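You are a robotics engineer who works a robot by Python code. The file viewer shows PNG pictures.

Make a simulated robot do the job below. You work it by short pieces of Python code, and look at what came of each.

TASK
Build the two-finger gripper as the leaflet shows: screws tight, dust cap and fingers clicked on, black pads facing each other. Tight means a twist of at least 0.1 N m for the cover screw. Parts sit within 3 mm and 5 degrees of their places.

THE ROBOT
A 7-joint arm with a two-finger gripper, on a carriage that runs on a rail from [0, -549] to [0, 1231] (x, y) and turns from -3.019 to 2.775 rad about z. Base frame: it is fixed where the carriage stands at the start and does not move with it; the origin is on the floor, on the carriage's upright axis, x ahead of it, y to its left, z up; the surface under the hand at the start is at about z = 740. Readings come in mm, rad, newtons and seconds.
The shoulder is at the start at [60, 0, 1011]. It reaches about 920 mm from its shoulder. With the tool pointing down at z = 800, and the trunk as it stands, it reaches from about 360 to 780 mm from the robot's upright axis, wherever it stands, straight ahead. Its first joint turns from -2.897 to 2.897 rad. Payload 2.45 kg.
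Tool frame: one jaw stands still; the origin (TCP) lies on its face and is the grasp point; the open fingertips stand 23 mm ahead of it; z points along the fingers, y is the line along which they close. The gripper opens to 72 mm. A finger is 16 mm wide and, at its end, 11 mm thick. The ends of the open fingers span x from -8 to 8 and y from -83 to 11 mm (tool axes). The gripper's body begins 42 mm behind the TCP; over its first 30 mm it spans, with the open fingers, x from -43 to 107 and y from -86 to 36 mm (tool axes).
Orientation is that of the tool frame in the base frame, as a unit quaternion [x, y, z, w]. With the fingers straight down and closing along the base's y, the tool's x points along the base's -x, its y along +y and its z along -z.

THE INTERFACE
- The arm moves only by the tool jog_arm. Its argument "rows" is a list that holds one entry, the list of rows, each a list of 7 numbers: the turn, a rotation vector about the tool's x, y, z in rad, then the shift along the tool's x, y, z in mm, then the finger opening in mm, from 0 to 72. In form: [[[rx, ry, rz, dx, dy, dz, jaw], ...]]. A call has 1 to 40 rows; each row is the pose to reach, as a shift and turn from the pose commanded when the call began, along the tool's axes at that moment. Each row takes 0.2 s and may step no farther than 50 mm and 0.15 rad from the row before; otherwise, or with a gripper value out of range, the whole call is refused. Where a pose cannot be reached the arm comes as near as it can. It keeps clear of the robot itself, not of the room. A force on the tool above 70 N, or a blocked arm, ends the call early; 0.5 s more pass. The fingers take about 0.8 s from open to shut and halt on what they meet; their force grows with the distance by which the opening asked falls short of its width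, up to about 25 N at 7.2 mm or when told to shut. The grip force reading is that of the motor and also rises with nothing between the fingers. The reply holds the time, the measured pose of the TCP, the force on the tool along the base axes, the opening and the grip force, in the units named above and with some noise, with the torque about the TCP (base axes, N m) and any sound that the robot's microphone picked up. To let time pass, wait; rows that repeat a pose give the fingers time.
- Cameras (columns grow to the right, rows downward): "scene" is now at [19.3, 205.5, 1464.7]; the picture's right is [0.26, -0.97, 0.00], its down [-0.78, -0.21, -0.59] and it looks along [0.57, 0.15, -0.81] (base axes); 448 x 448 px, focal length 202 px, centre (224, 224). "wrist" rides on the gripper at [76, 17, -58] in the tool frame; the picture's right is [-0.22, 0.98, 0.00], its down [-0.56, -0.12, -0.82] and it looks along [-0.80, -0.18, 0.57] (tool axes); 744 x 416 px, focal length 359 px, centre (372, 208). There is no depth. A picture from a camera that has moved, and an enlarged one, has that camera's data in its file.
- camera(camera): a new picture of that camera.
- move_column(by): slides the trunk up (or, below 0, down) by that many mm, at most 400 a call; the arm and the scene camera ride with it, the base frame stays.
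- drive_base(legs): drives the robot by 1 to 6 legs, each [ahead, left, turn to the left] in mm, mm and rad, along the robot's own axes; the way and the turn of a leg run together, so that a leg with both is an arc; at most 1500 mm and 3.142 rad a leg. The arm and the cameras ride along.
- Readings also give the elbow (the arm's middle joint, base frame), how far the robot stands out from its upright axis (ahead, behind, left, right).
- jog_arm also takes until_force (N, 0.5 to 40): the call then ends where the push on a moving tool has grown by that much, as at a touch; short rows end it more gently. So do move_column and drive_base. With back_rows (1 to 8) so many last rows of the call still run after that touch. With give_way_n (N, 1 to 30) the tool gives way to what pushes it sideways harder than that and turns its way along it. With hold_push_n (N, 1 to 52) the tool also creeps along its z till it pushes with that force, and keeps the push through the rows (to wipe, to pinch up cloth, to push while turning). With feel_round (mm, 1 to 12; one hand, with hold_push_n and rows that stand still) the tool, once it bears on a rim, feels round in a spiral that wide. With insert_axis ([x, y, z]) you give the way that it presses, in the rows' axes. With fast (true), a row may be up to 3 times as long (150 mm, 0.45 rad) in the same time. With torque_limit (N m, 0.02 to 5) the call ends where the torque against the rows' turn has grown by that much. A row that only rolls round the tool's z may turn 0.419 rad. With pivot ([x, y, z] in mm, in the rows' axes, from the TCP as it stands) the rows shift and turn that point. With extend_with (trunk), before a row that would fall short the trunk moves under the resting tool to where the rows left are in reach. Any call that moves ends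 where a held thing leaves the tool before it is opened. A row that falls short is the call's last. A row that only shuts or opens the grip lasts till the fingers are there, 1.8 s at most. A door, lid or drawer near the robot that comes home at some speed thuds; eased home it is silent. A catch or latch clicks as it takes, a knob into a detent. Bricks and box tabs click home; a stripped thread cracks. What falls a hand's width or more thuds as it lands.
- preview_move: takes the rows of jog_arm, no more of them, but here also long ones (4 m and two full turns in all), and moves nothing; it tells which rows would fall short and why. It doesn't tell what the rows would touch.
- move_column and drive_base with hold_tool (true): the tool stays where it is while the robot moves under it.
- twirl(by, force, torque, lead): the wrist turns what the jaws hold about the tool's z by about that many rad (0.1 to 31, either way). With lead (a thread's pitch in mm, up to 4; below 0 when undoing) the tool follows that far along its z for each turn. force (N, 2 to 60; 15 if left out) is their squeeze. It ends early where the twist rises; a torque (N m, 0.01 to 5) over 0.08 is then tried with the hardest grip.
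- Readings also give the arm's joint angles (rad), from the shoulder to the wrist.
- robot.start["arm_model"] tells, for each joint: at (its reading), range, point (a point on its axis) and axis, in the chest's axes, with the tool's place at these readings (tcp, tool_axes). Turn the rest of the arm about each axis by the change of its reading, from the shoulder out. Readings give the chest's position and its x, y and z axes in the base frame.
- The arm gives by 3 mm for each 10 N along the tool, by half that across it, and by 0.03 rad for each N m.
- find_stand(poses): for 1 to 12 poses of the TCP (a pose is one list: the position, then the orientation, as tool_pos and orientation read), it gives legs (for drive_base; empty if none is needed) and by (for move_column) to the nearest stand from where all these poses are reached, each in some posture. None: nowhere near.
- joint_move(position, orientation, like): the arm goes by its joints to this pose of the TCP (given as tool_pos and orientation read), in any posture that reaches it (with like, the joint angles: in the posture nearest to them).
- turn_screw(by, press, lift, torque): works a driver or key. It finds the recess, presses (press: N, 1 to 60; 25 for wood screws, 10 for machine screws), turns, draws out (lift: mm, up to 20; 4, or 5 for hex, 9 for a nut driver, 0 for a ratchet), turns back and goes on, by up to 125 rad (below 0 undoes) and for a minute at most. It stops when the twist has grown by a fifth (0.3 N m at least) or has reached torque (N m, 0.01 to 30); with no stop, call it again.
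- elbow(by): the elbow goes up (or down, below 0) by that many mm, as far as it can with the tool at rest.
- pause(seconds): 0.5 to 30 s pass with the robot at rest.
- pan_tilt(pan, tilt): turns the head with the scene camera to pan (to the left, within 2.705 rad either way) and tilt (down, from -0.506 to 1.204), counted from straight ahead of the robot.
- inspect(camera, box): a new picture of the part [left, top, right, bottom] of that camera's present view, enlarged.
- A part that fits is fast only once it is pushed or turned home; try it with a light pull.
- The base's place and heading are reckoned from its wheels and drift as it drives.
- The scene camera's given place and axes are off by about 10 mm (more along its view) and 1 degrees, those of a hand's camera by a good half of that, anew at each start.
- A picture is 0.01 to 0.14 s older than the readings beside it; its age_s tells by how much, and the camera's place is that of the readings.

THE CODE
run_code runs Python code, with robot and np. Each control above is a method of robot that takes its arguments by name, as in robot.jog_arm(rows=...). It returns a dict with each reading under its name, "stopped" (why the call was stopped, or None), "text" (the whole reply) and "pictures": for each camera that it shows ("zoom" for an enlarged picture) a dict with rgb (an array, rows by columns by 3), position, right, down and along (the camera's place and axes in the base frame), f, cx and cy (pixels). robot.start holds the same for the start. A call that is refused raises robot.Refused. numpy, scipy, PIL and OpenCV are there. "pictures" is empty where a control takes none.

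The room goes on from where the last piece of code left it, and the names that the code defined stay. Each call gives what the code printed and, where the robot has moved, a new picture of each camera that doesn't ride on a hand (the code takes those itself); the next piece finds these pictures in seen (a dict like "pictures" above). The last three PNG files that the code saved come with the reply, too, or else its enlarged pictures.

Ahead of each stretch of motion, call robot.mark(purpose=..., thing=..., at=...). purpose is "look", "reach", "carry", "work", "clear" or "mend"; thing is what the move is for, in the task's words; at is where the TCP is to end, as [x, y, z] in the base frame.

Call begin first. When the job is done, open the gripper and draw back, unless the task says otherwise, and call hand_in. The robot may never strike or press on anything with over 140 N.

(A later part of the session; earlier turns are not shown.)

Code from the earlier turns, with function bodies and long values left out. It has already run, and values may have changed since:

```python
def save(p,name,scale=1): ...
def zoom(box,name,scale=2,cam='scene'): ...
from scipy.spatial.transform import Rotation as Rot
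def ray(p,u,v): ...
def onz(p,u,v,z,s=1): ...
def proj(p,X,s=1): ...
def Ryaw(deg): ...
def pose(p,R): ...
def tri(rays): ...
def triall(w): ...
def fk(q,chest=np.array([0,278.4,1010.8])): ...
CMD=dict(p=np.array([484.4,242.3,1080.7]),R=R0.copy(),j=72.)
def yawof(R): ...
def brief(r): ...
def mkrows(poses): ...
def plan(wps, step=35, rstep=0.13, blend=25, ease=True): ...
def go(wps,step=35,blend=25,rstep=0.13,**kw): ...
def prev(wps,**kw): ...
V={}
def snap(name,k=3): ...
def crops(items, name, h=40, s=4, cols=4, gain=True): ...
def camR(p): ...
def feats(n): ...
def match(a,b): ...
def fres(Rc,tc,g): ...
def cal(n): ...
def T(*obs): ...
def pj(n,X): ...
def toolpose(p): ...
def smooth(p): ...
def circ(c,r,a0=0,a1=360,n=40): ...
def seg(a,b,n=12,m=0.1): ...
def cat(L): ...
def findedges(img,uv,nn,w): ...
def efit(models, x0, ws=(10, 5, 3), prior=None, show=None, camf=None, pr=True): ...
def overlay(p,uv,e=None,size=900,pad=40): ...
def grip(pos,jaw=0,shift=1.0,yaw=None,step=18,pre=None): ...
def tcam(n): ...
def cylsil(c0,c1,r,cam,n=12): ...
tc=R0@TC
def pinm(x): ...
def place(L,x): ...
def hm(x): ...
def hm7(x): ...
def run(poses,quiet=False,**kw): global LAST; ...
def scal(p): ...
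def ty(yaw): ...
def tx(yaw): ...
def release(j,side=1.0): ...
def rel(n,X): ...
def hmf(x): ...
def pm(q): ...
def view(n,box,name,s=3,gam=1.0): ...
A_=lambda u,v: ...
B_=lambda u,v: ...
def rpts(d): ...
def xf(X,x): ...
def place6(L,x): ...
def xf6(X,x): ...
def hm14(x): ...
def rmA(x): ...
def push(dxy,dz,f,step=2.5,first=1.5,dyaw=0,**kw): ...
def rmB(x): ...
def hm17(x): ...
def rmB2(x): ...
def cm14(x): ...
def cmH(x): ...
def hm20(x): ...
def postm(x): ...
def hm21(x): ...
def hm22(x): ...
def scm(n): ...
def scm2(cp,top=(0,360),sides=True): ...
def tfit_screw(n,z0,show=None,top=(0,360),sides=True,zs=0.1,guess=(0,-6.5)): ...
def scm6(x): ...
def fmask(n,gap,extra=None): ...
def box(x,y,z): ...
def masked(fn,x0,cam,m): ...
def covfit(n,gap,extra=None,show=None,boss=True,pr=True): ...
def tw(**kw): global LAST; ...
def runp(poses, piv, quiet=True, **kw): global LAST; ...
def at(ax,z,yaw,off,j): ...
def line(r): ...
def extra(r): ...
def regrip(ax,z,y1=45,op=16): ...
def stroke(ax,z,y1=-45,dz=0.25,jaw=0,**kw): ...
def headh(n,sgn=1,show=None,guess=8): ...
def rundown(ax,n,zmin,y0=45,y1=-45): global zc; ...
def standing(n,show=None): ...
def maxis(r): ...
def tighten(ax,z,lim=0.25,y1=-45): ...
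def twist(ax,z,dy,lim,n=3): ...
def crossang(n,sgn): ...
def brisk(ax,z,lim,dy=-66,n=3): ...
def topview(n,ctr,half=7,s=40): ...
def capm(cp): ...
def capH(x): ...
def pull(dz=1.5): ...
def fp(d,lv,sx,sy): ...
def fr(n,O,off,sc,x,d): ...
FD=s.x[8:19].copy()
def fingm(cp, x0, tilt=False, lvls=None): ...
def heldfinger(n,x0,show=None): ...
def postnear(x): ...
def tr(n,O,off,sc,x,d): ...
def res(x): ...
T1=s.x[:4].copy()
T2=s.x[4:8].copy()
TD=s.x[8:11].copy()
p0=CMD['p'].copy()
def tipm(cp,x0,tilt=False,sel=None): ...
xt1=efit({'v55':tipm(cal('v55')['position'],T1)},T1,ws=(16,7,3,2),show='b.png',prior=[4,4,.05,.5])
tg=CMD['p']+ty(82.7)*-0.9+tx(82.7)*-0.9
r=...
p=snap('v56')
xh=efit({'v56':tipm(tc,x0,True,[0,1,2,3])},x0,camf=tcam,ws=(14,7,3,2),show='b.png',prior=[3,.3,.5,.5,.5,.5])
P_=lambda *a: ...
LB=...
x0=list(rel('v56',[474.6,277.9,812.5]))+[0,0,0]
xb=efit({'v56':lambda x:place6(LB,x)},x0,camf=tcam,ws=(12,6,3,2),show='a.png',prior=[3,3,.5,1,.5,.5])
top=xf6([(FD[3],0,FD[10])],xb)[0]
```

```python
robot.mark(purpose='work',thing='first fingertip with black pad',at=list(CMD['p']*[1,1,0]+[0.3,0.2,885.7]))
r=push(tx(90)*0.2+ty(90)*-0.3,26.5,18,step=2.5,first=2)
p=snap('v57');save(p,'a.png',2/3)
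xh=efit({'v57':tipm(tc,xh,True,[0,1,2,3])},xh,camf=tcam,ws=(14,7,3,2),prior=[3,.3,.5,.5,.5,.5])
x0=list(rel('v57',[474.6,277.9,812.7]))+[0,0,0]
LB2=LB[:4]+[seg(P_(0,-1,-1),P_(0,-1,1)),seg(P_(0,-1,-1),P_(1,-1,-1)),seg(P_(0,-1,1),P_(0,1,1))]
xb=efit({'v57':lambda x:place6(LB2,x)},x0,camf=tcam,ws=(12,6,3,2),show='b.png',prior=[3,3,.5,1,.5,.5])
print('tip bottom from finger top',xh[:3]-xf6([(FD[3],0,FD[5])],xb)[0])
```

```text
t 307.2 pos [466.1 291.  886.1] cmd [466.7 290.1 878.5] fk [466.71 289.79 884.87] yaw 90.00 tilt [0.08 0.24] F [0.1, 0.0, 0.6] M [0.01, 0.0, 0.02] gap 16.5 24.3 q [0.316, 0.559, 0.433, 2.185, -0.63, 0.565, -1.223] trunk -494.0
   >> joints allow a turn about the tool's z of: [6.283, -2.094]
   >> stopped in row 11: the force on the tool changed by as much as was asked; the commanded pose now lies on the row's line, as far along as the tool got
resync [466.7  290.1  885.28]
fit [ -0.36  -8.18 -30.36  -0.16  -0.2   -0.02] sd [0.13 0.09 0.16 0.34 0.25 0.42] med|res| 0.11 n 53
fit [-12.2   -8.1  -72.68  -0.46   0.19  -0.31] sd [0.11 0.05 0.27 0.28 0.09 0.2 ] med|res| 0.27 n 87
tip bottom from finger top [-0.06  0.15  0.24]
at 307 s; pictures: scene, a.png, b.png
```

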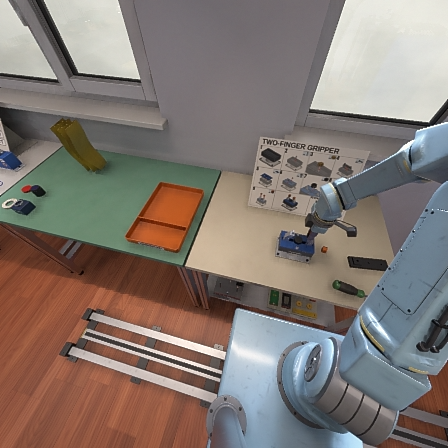

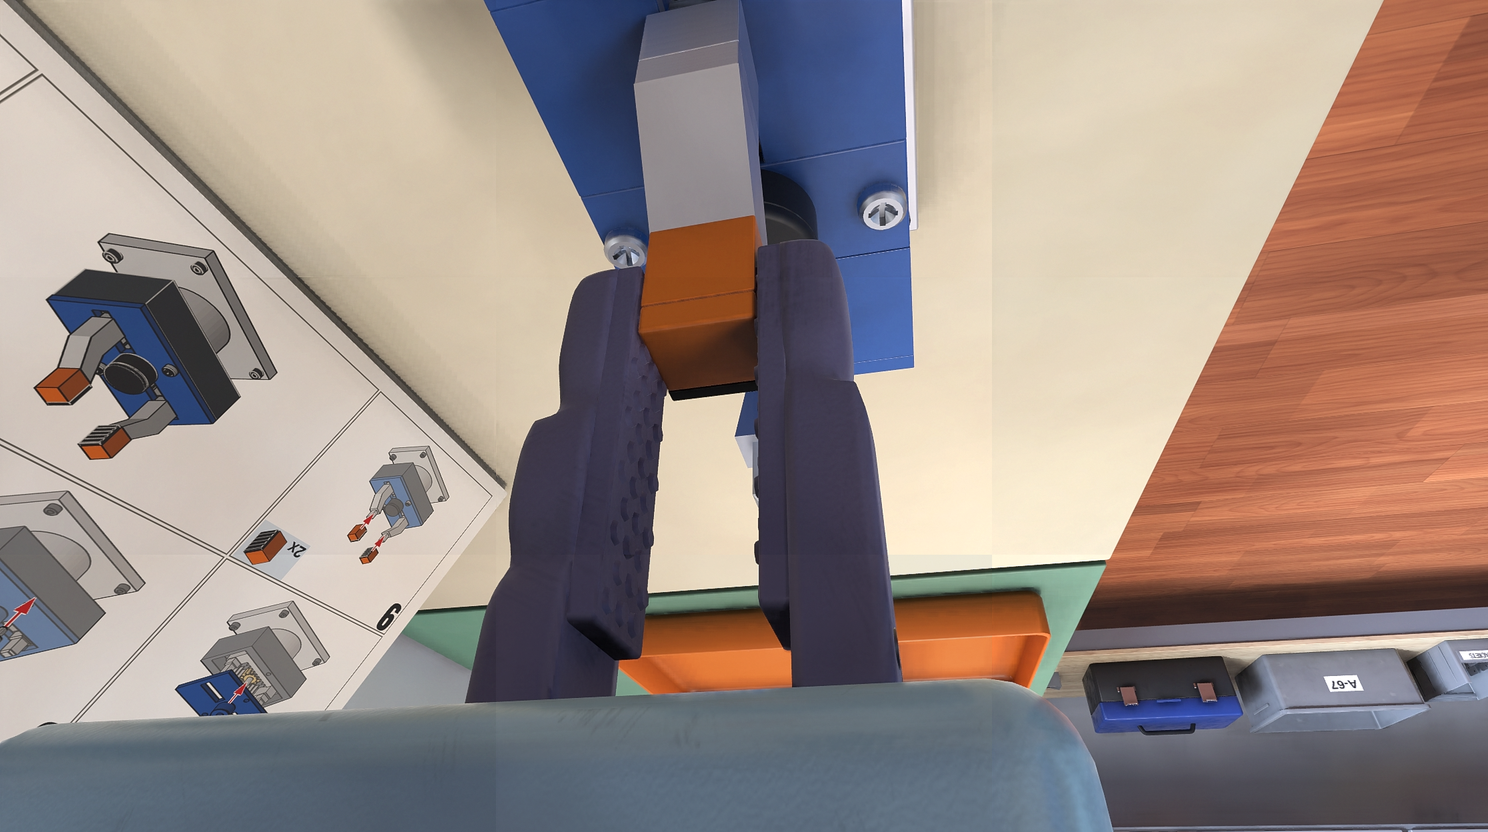

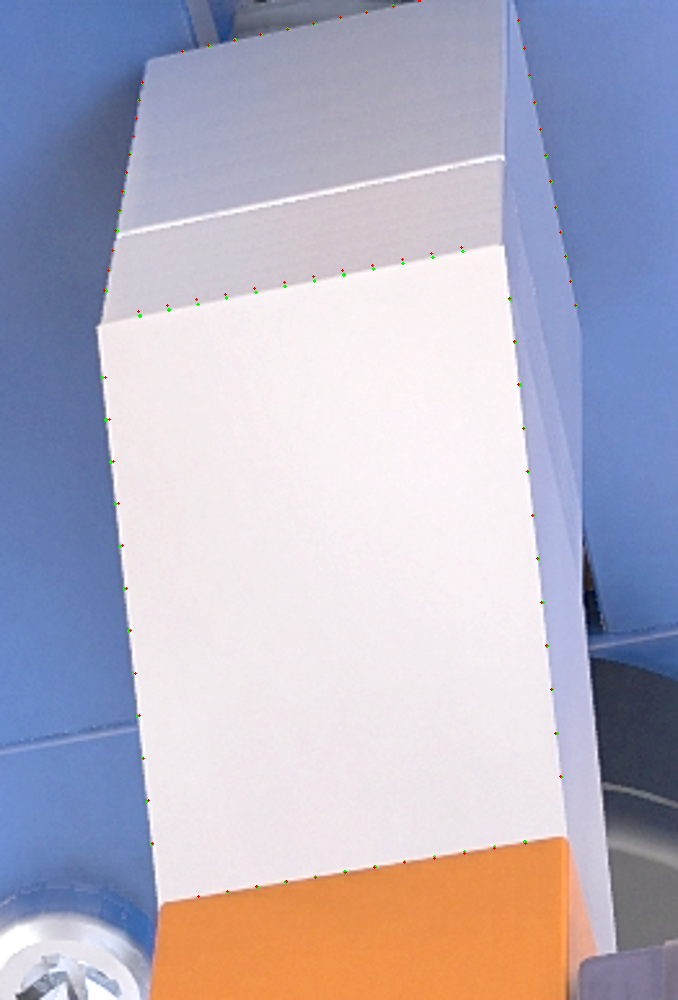

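```python
r=run([(CMD['p']+[0,0,1.6],CMD['R'],0)])
p=snap('v58')
xh=efit({'v58':tipm(tc,xh,True,[0,1,2,3])},xh,camf=tcam,ws=(8,3,2),prior=[3,.3,.5,.5,.5,.5])
LB3=LB2[:3]+LB2[4:]
xb=efit({'v58':lambda x:place6(LB3,x)},xb,camf=tcam,ws=(10,6,3,2),show='b.png',prior=[3,3,1,1,.5,.5])
print('tip bottom from finger top',xh[:3]-xf6([(FD[3],0,FD[5])],xb)[0])
crops([('v57',1050,330),('v58',1050,330)],'a.png',h=100,s=3)
```

```text
t 307.7 pos [466.6 290.5 885.9] cmd [466.7  290.1  886.88] fk [466.62 289.76 885.79] yaw 90.00 tilt [0.08 0.24] F [0.3, -0.3, -1.4] M [0.0, 0.02, 0.0] gap 16.5 25.0 q [0.318, 0.557, 0.435, 2.185, -0.628, 0.567, -1.227] trunk -494.0
   >> joints allow a turn about the tool's z of: [6.283, -2.094]
fit [ -1.6   -7.64 -29.39  -0.26   0.03   0.19] sd [0.14 0.11 0.2  0.35 0.29 0.63] med|res| 0.12 n 53
fit [-12.52  -8.15 -72.95  -0.5    0.15  -0.05] sd [0.13 0.05 0.3  0.23 0.08 0.15] med|res| 0.19 n 73
tip bottom from finger top [-1.16  0.72  1.54]
at 308 s; pictures: scene, b.png, a.png
```

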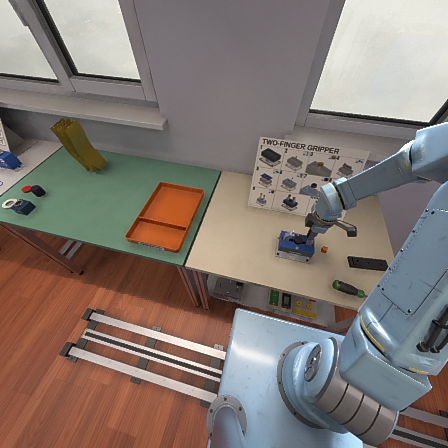

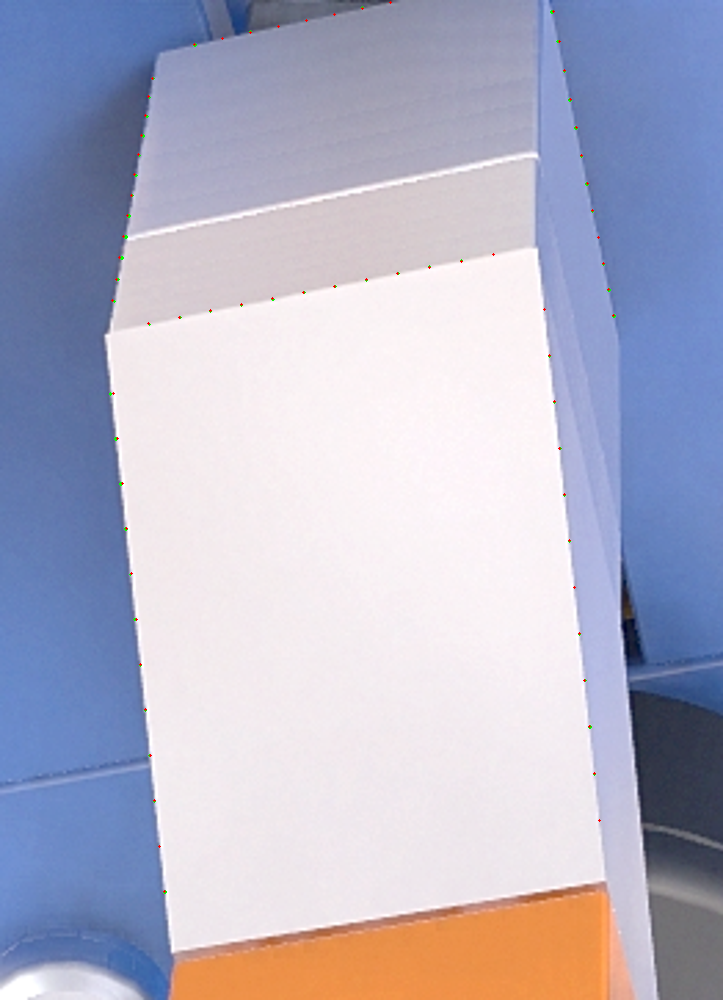

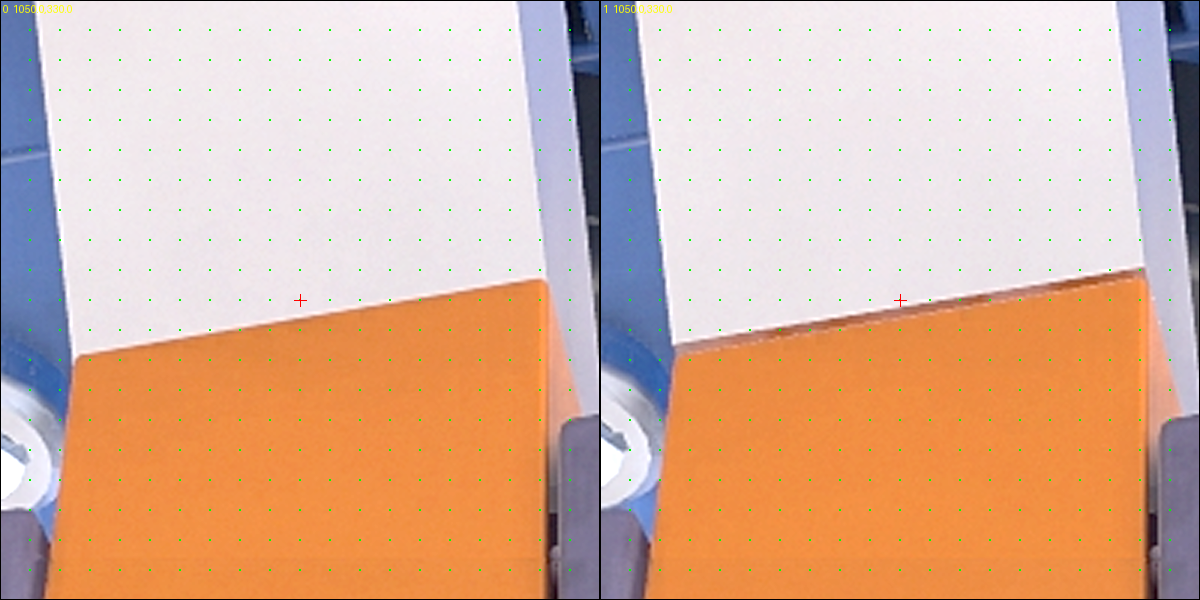

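```python
r=robot.pause(seconds=1.0);print(r['mean force'],r['tool_pos']);LAST=r
p=snap('v59');crops([('v58',1050,330),('v59',1050,330)],'a.png',h=60,s=5)
```

```text
[0.15, 0.11, -0.29] [466.8, 290.5, 885.9]
at 309 s; pictures: scene, a.png
```

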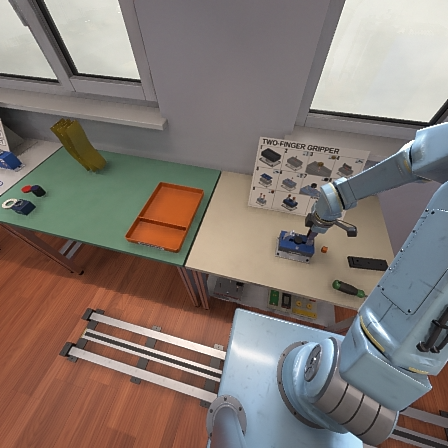

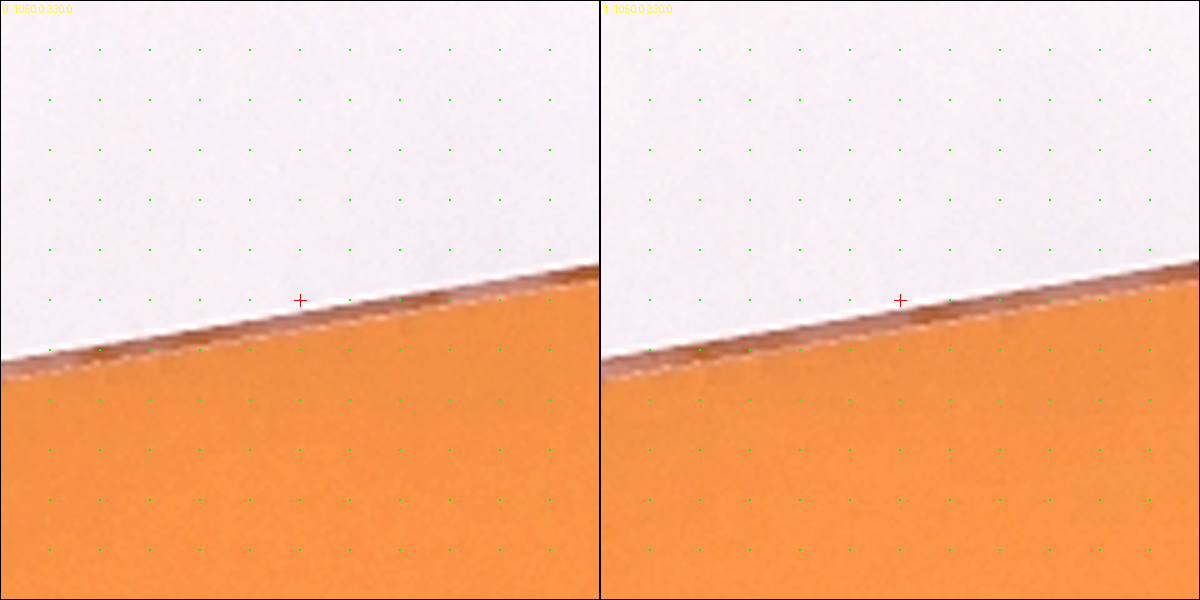

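```python
robot.mark(purpose='work',thing='first fingertip with black pad',at=[466.7,290.1,885.3])
p0=CMD['p'].copy()
r=run([(p0+[0,0,2.7*i],CMD['R'],0) for i in range(1,7)],until_force=1.5)
```

```text
t 310.4 pos [467.7 290.  903.6] cmd [466.7  290.1  903.08] fk [466.49 288.69 902.2 ] yaw 90.00 tilt [0.08 0.41] F [0.3, -0.3, -0.5] M [-0.02, 0.0, 0.01] gap 16.5 24.9 q [0.346, 0.524, 0.466, 2.176, -0.607, 0.618, -1.271] trunk -494.0
   >> joints allow a turn about the tool's z of: [6.283, -2.094]
at 310 s; pictures: scene
```

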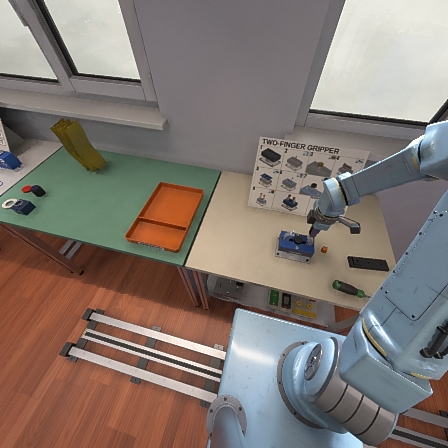

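```python
p=snap('v60')
xh=efit({'v60':tipm(tc,[0,-8.1,-31,0,0,0],True,[0,1,2,3])},[-0.34,-8.2,-30.4,0,0,0],camf=tcam,ws=(6,3,2),prior=[3,.3,.5,.5,.5,.5])
xb=efit({'v60':lambda x:place6(LB,x)},list(rel('v60',[474.6,277.9,812.7]))+[0,0,0],camf=tcam,ws=(12,6,3,2),prior=[3,3,.5,1,.5,.5])
d=xf6([(FD[3],0,FD[10])],xb)[0]-xh[:3];print(d)
if np.linalg.norm(d[:2])<1.6:
    r=push((tx(90)*d[0]+ty(90)*d[1])*0.5,28.5,28,step=2.5,first=1.5)
    p=snap('v61');crops([('v57',1050,330),('v61',1050,330)],'a.png',h=100,s=3)
    xh=efit({'v61':tipm(tc,xh,True,[0,1,2,3])},xh,camf=tcam,ws=(14,7,3,2),prior=[3,.3,1.5,.5,.5,.5])
```

```text
fit [ -0.36  -8.16 -30.36  -0.13  -0.15  -0.04] sd [0.13 0.09 0.16 0.37 0.28 0.44] med|res| 0.12 n 53
fit [-11.26  -7.73 -90.02  -0.09   0.06  -1.29] sd [0.1  0.12 0.19 0.17 0.2  0.21] med|res| 0.23 n 103
[-0.07  0.35 -2.48]
t 313.6 pos [467.  289.5 885.2] cmd [466.52 290.07 874.58] fk [466.16 289.63 884.94] yaw 90.16 tilt [0.16 0.  ] F [-0.4, -0.3, 2.0] M [0.02, -0.07, -0.02] gap 16.5 25.2 q [0.311, 0.557, 0.428, 2.187, -0.632, 0.564, -1.218] trunk -494.0
   >> joints allow a turn about the tool's z of: [6.283, -2.094]
   >> stopped in row 12: the force on the tool changed by as much as was asked; the commanded pose now lies on the row's line, as far along as the tool got
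resync [466.52 290.07 885.03]
fit [ -0.4   -8.08 -30.22  -0.33   0.12  -0.13] sd [0.14 0.1  0.18 0.41 0.3  0.47] med|res| 0.16 n 53
at 314 s; pictures: scene, a.png
```

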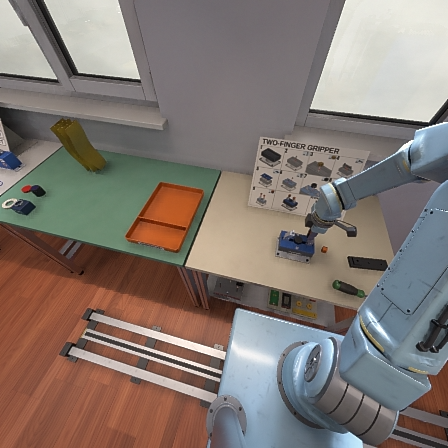

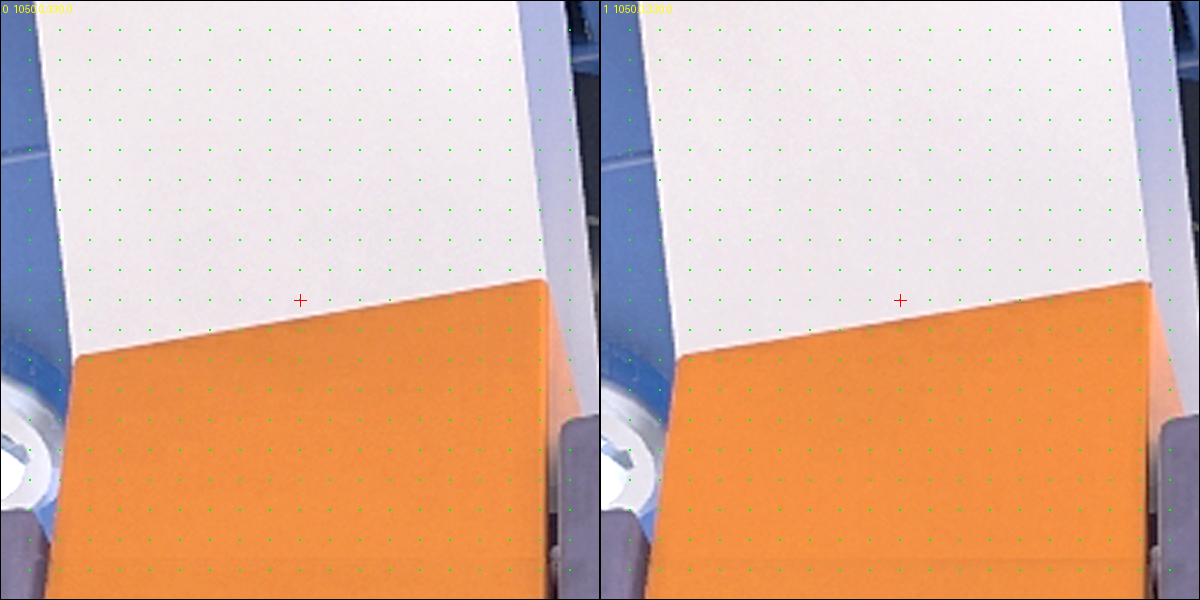

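```python
p0=CMD['p'].copy();tg=np.array([T2[0],T2[1],0])+ty(81.3)*9.3
robot.mark(purpose='clear',thing='first fingertip with black pad',at=list(p0+[-3,0,22]))
r=run([(p0,CMD['R'],30)],quiet=True)
robot.mark(purpose='reach',thing='second fingertip with black pad',at=list(tg+[0,0,772]))
ps=[(p0+[-2.5,0,0.5],CMD['R'],30)]+plan([(p0+[-3.5,0,3],None,None),(p0+[-5,-3,24],None,None),(p0+[-3,-40,26],87,None),(tg+[0,0,890],81,None),(tg+[0,0,792],81,None)],blend=18)
r=run(ps)
p=snap('v62');save(p,'a.png',2/3)
def tipS(x,sel=range(6)):
    a,b,h=TD;L=[seg((-a,-b,0),(a,-b,0)),seg((a,-b,1),(a,-b,h)),seg((-a,b,h),(a,b,h)),seg((a,-b,h),(a,b,h)),seg((-a,-b,0),(-a,b,0)),seg((-a,b,0),(-a,b,h))]
    return place6([L[i] for i in sel],list(x)+[0,0])
xt2=efit({'v62':tipS},T2,ws=(12,7,3,2),show='b.png',prior=[4,4,.05,.5]);print(rel('v62',xt2),yawof(toolpose(V['v62'])[1]))
```

```text
t 316.3 pos [492.1 200.6 791.7] cmd [492.39 200.74 792.  ] fk [492.68 200.   790.62] yaw 81.24 tilt [-0.07  0.09] F [-0.3, -0.6, 0.9] M [0.01, 0.0, 0.03] gap 29.6 0.0 q [0.37, 0.796, 0.248, 2.079, -0.667, 0.384, -1.164] trunk -494.0
   >> joints allow a turn about the tool's z of: [6.109, -2.269]
fit [501.25 198.31 740.4   -8.55] sd [0.04 0.05 0.05 0.28] med|res| 0.27 n 76
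[ -0.41  -9.06 -50.59] 81.23176112978238
at 316 s; pictures: scene, a.png, b.png
```

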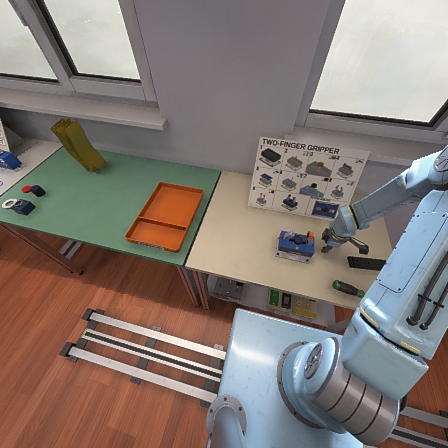

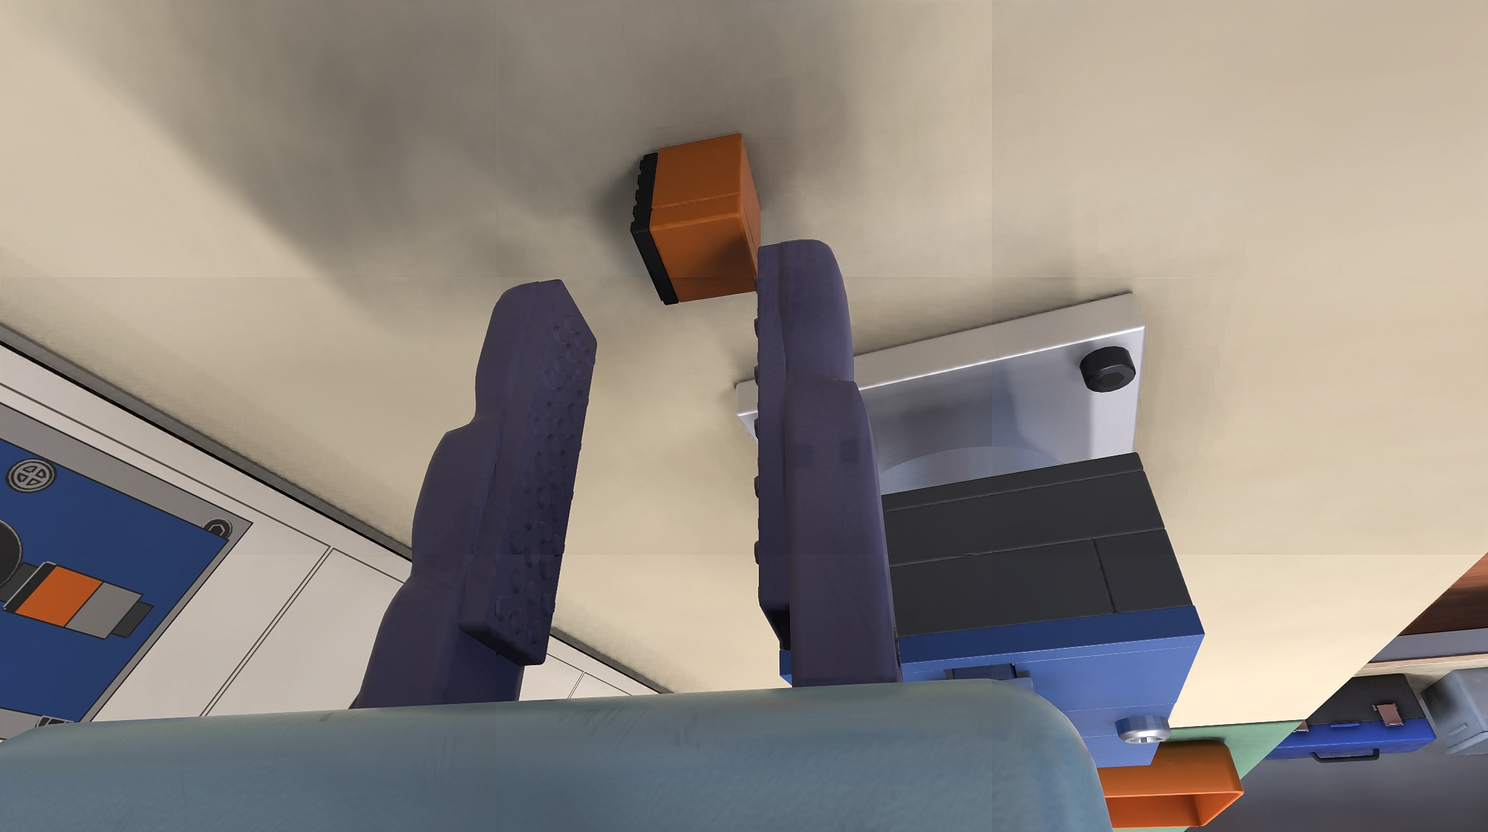

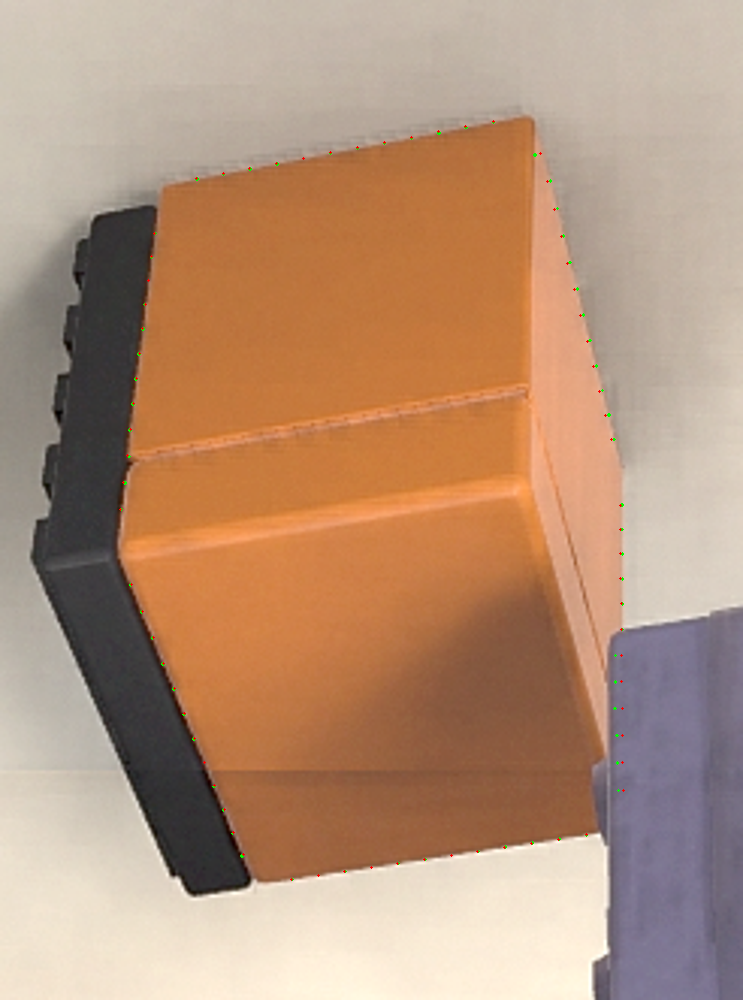

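```python
tg=CMD['p']+ty(81.3)*-0.4+tx(81.3)*-0.4;tg[2]=772.2
r=grip(tg,shift=1.4,yaw=81.2)
if 15.5<r['finger_gap']<19.5:
    th=np.array([474.2,349.8,0])+ty(0)*7.0
    robot.mark(purpose='carry',thing='second fingertip with black pad',at=list(th+[0,0,885.5]))
    r=go([(tg*[1,1,0]+[0,0,865],74,None),(tg*[1,1,0]+[0,45,928],48,None),(th+[0,-10,926],2,None),(th+[0,0,905],0.4,None)],blend=25,rstep=0.145)
p=snap('v63');save(p,'a.png',2/3)
xh=efit({'v63':lambda x:tipS(x,[0,1,2,3])},[0,-7,-30.6,-90],camf=tcam,ws=(12,7,3,2),show='b.png',prior=[3,.3,.5,.5])
```

```text
t 317.9 pos [495.7 200.2 771.7] cmd [494.11 200.07 772.2 ] fk [494.29 198.99 771.06] yaw 81.24 tilt [-0.07  0.09] F [0.0, -0.5, 0.0] M [-0.02, 0.01, 0.02] gap 16.7 24.6 q [0.349, 0.841, 0.218, 2.065, -0.672, 0.342, -1.138] trunk -494.0
   >> joints allow a turn about the tool's z of: [6.109, -2.269]
t 321.2 pos [473.4 358.6 904.9] cmd [474.2 356.8 905. ] fk [472.9  356.57 902.69] yaw 0.80 tilt [ 0.   -0.11] F [-0.1, 0.1, -0.4] M [0.01, -0.02, 0.02] gap 16.7 25.1 q [-0.131, 0.503, 0.073, 2.128, -0.232, 0.599, 0.098] trunk -494.0
   >> joints allow a turn about the tool's z of: [5.411, -3.84]
fit [  0.02  -6.96 -31.13 -89.93] sd [0.13 0.06 0.13 0.26] med|res| 0.07 n 50
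at 321 s; pictures: scene, a.png, b.png
```

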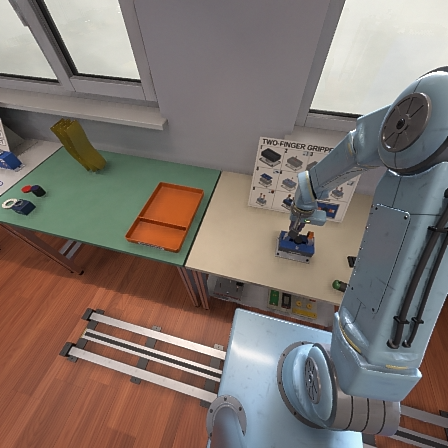

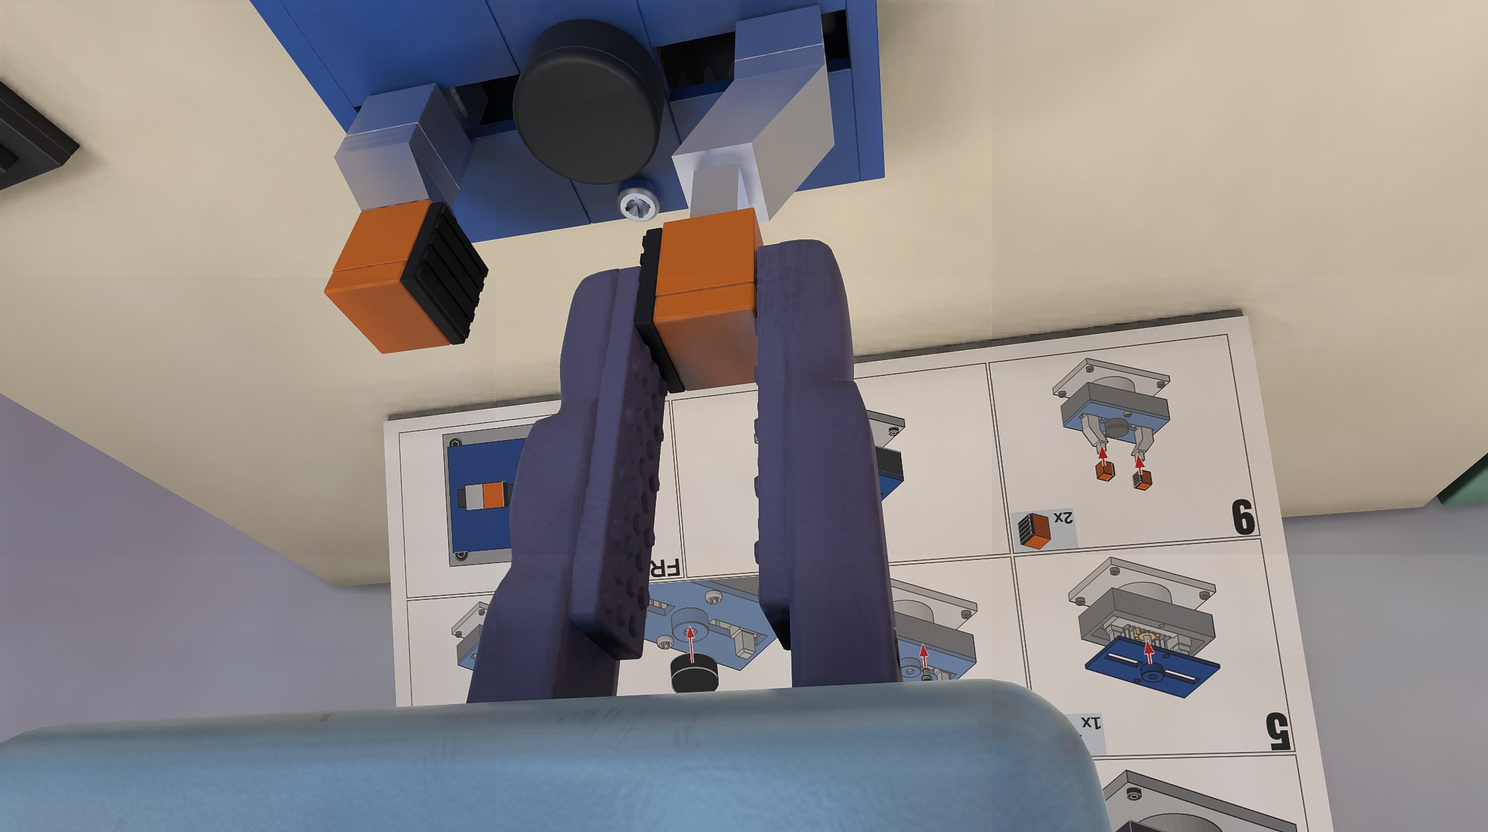

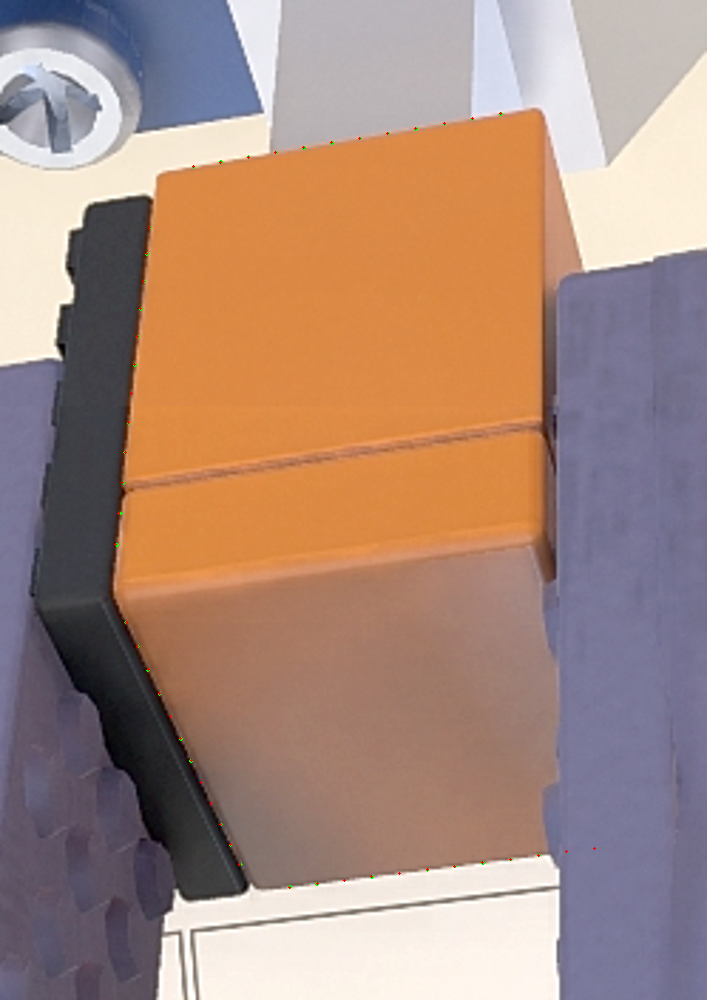

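```python
LA=[seg(P_(0,-1,-1),P_(0,1,-1)),seg(P_(0,-1,-1),P_(1,-1,-1)),seg(P_(0,1,-1),P_(1,1,-1)),seg(P_(1,1,-1),P_(2,1,-1)),seg(P_(1,-1,-1),P_(2,-1,-1)),seg(P_(1,-1,1),P_(2,-1,1)),seg(P_(1,-1,-1),P_(1,-1,1)),
    seg(P_(2,-1,-1),P_(2,1,-1)),seg(P_(2,-1,-1),P_(2,-1,1)),seg(P_(2,1,-1),np.array(P_(2,1,-1))+[0,10,0]),seg(P_(3,1,-1),np.array(P_(3,1,-1))+[0,0,11],8),seg(P_(3,-1,-1),np.array(P_(3,-1,-1))+[0,0,11],8)]
x0=list(rel('v63',[474.1,361.9,812.5]))+[-90,0,0]
xa=efit({'v63':lambda x:place6(LA,x)},x0,camf=tcam,ws=(12,6,3,2),show='a.png',prior=[3,3,1,1,.7,.7])
d=xf6([(FD[3],0,FD[10])],xa)[0]-xh[:3];print(d)
```

```text
fit [  0.64   5.   -90.62 -90.6    0.11  -0.14] sd [0.1  0.05 0.19 0.16 0.09 0.09] med|res| 0.17 n 142
[ 0.35 -0.27 -2.6 ]
at 321 s; pictures: a.png
```

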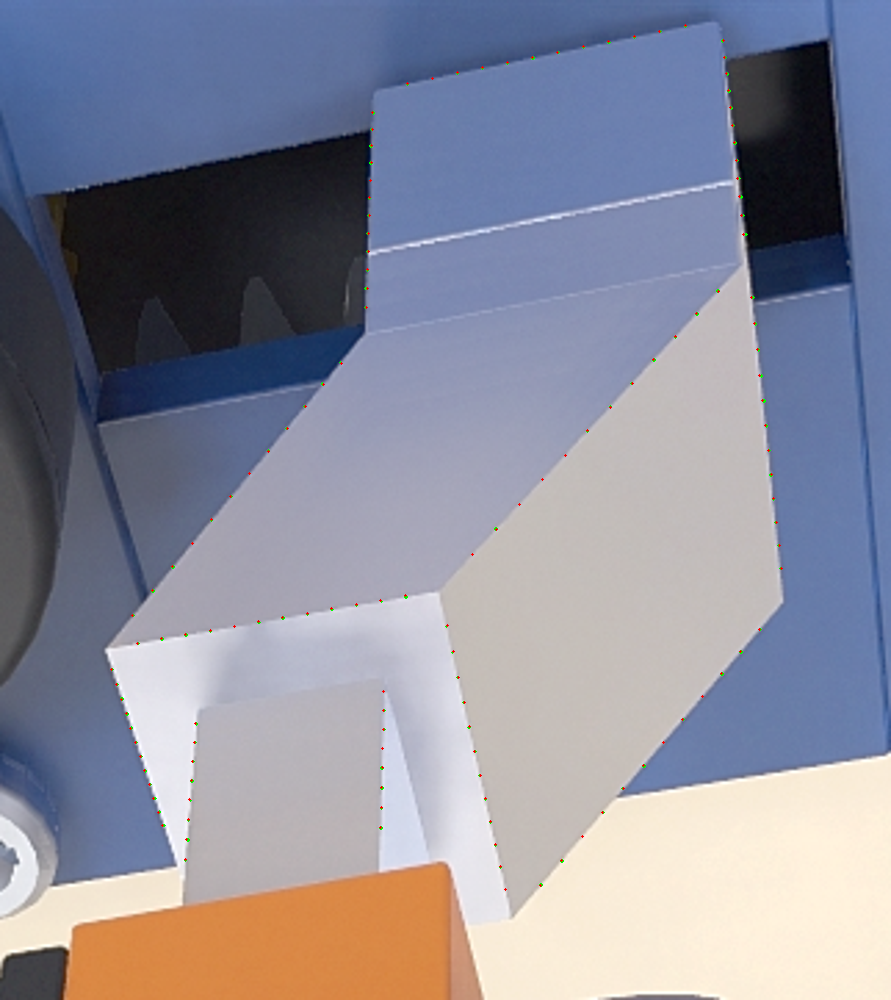

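```python
robot.mark(purpose='work',thing='second fingertip with black pad',at=list(CMD['p']*[1,1,0]+[0.2,-0.2,886]))
r=push((0.2,-0.2),28,24,step=2.5,first=1.2,dyaw=-0.5)
p=snap('v64');save(p,'a.png',2/3)
xh=efit({'v64':lambda x:tipS(x,[0,1,2,3])},xh,camf=tcam,ws=(5,3,2),prior=[3,.3,.5,.5])
x0=list(rel('v64',[474.1,361.9,812.8]))+[-90,0,0]
xa=efit({'v64':lambda x:place6(LA[:7],x)},x0,camf=tcam,ws=(12,6,3,2),prior=[3,3,1,1,.7,.7])
print('tip bottom from finger top',xh[:3]-xf6([(FD[3],0,FD[5])],xa)[0])
xcv=covfit('v64',17,box((-10,10),(-19,15),(-75,-10)),boss=False,show='b.png')
print('finger A from cover centre',xa[:3]-rel('v64',xcv))
LBs=[seg(P_(0,-1,1),P_(0,1,1)),seg(P_(0,-1,1),P_(1,-1,1)),seg(P_(0,1,1),P_(1,1,1)),seg(P_(1,1,1),P_(2,1,1)),seg(P_(1,-1,1),P_(2,-1,1)),seg(P_(0,1,1),P_(0,1,-1)),seg(P_(2,-1,1),P_(2,1,1))]
xb=efit({'v64':lambda x:place6(LBs,x)},list(rel('v64',xcv[:3]+[0,-42,6.4]))+[90,0,0],camf=tcam,ws=(12,6,3,2),prior=[3,3,.1,1,.7,.7],show='c.png')
print('finger B from cover centre',xb[:3]-rel('v64',xcv))
```

```text
t 324.4 pos [475.4 357.5 884.7] cmd [474.4 356.6 877. ] fk [475.29 356.39 885.68] yaw 0.46 tilt [ 0.12 -0.23] F [1.1, 0.4, 3.9] M [-0.05, -0.02, -0.02] gap 16.7 24.9 q [-0.136, 0.541, 0.065, 2.133, -0.22, 0.541, 0.122] trunk -494.0
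   >> joints allow a turn about the tool's z of: [5.236, -3.84]
   >> stopped in row 12: the force on the tool changed by as much as was asked; the commanded pose now lies on the row's line, as far along as the tool got
resync [474.4  356.6  885.35]
fit [ -0.76  -6.68 -30.47 -90.32] sd [0.17 0.07 0.16 0.38] med|res| 0.25 n 50
fit [ -0.41   5.67 -72.54 -90.68   0.22  -0.15] sd [0.12 0.07 0.22 0.22 0.2  0.15] med|res| 0.11 n 86
tip bottom from finger top [-0.09 -0.06  0.11]
fit [474.75 320.1  805.95  -0.02] sd [0.09 0.04 0.08 0.07] med|res| 0.11 n 51
finger A from cover centre [ 0.35 42.16  6.85]
fit [ -1.07 -78.32 -73.13  89.83   0.29   0.05] sd [0.07 0.09 0.1  0.22 0.1  0.09] med|res| 0.20 n 90
finger B from cover centre [ -0.31 -41.82   6.26]
at 324 s; pictures: scene, a.png, b.png, c.png
```

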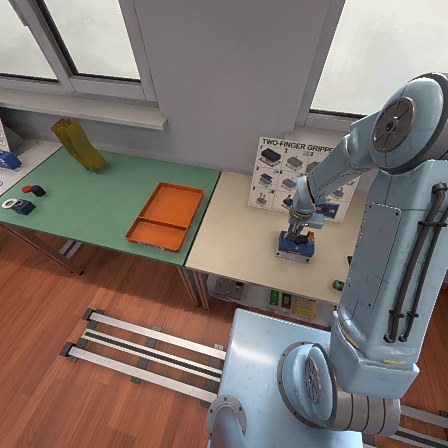

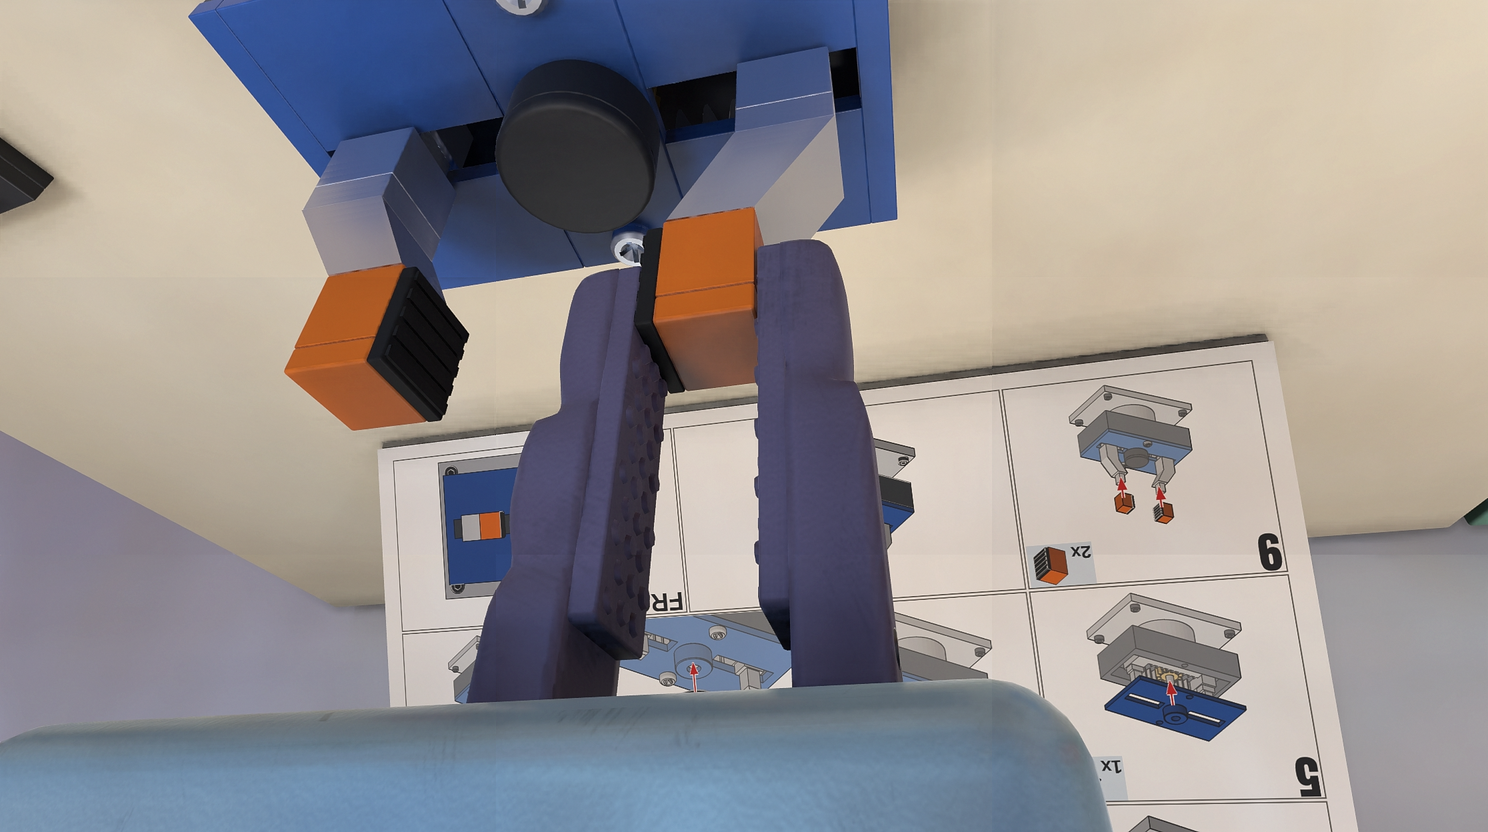

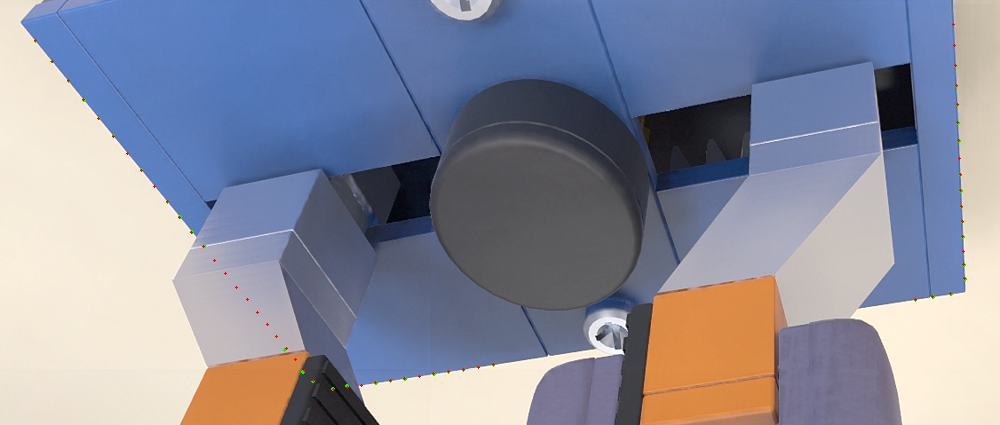

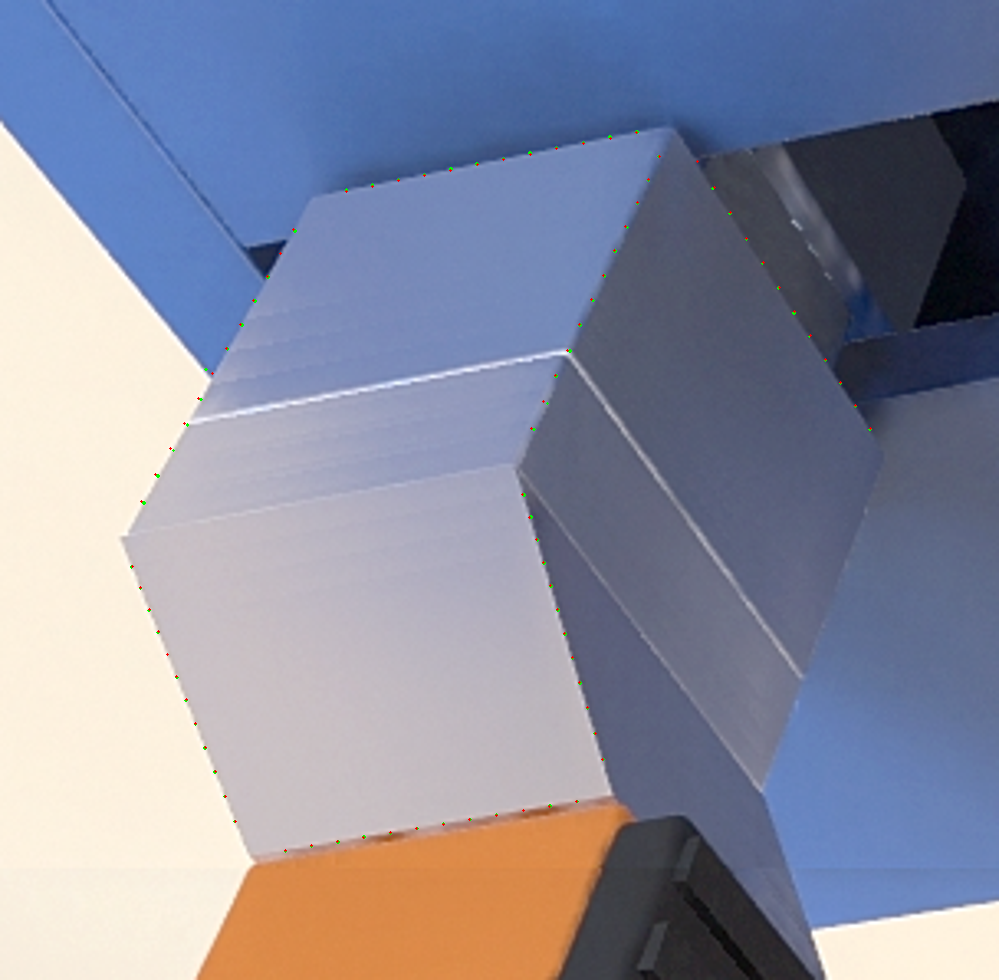

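```python
p0=CMD['p'].copy()
robot.mark(purpose='clear',thing='two-finger gripper',at=[450,215,985])
r=run([(p0,CMD['R'],27)],quiet=True)
r=run([(p0+[0,2,0.8],CMD['R'],27)]+plan([(p0+[0,3,4],None,None),(p0+[0,4,55],None,None),([450,215,985],0,72)],blend=22))
z=zoom([272,218,320,266],'a.png',2.2)
z2=zoom([185,165,415,325],'b.png',2.2)
```

```text
t 327.2 pos [449.4 214.6 983.9] cmd [450. 215. 985.] fk [449.14 214.21 983.59] yaw 0.11 tilt [0.23 0.11] F [0.9, -0.5, 0.4] M [-0.02, 0.0, -0.05] gap 72.0 0.1 q [0.209, 0.297, 0.052, 2.142, -0.23, 0.815, -0.36] trunk -494.0
   >> joints allow a turn about the tool's z of: [5.76, -3.316]
at 327 s; pictures: scene, a.png, b.png
```

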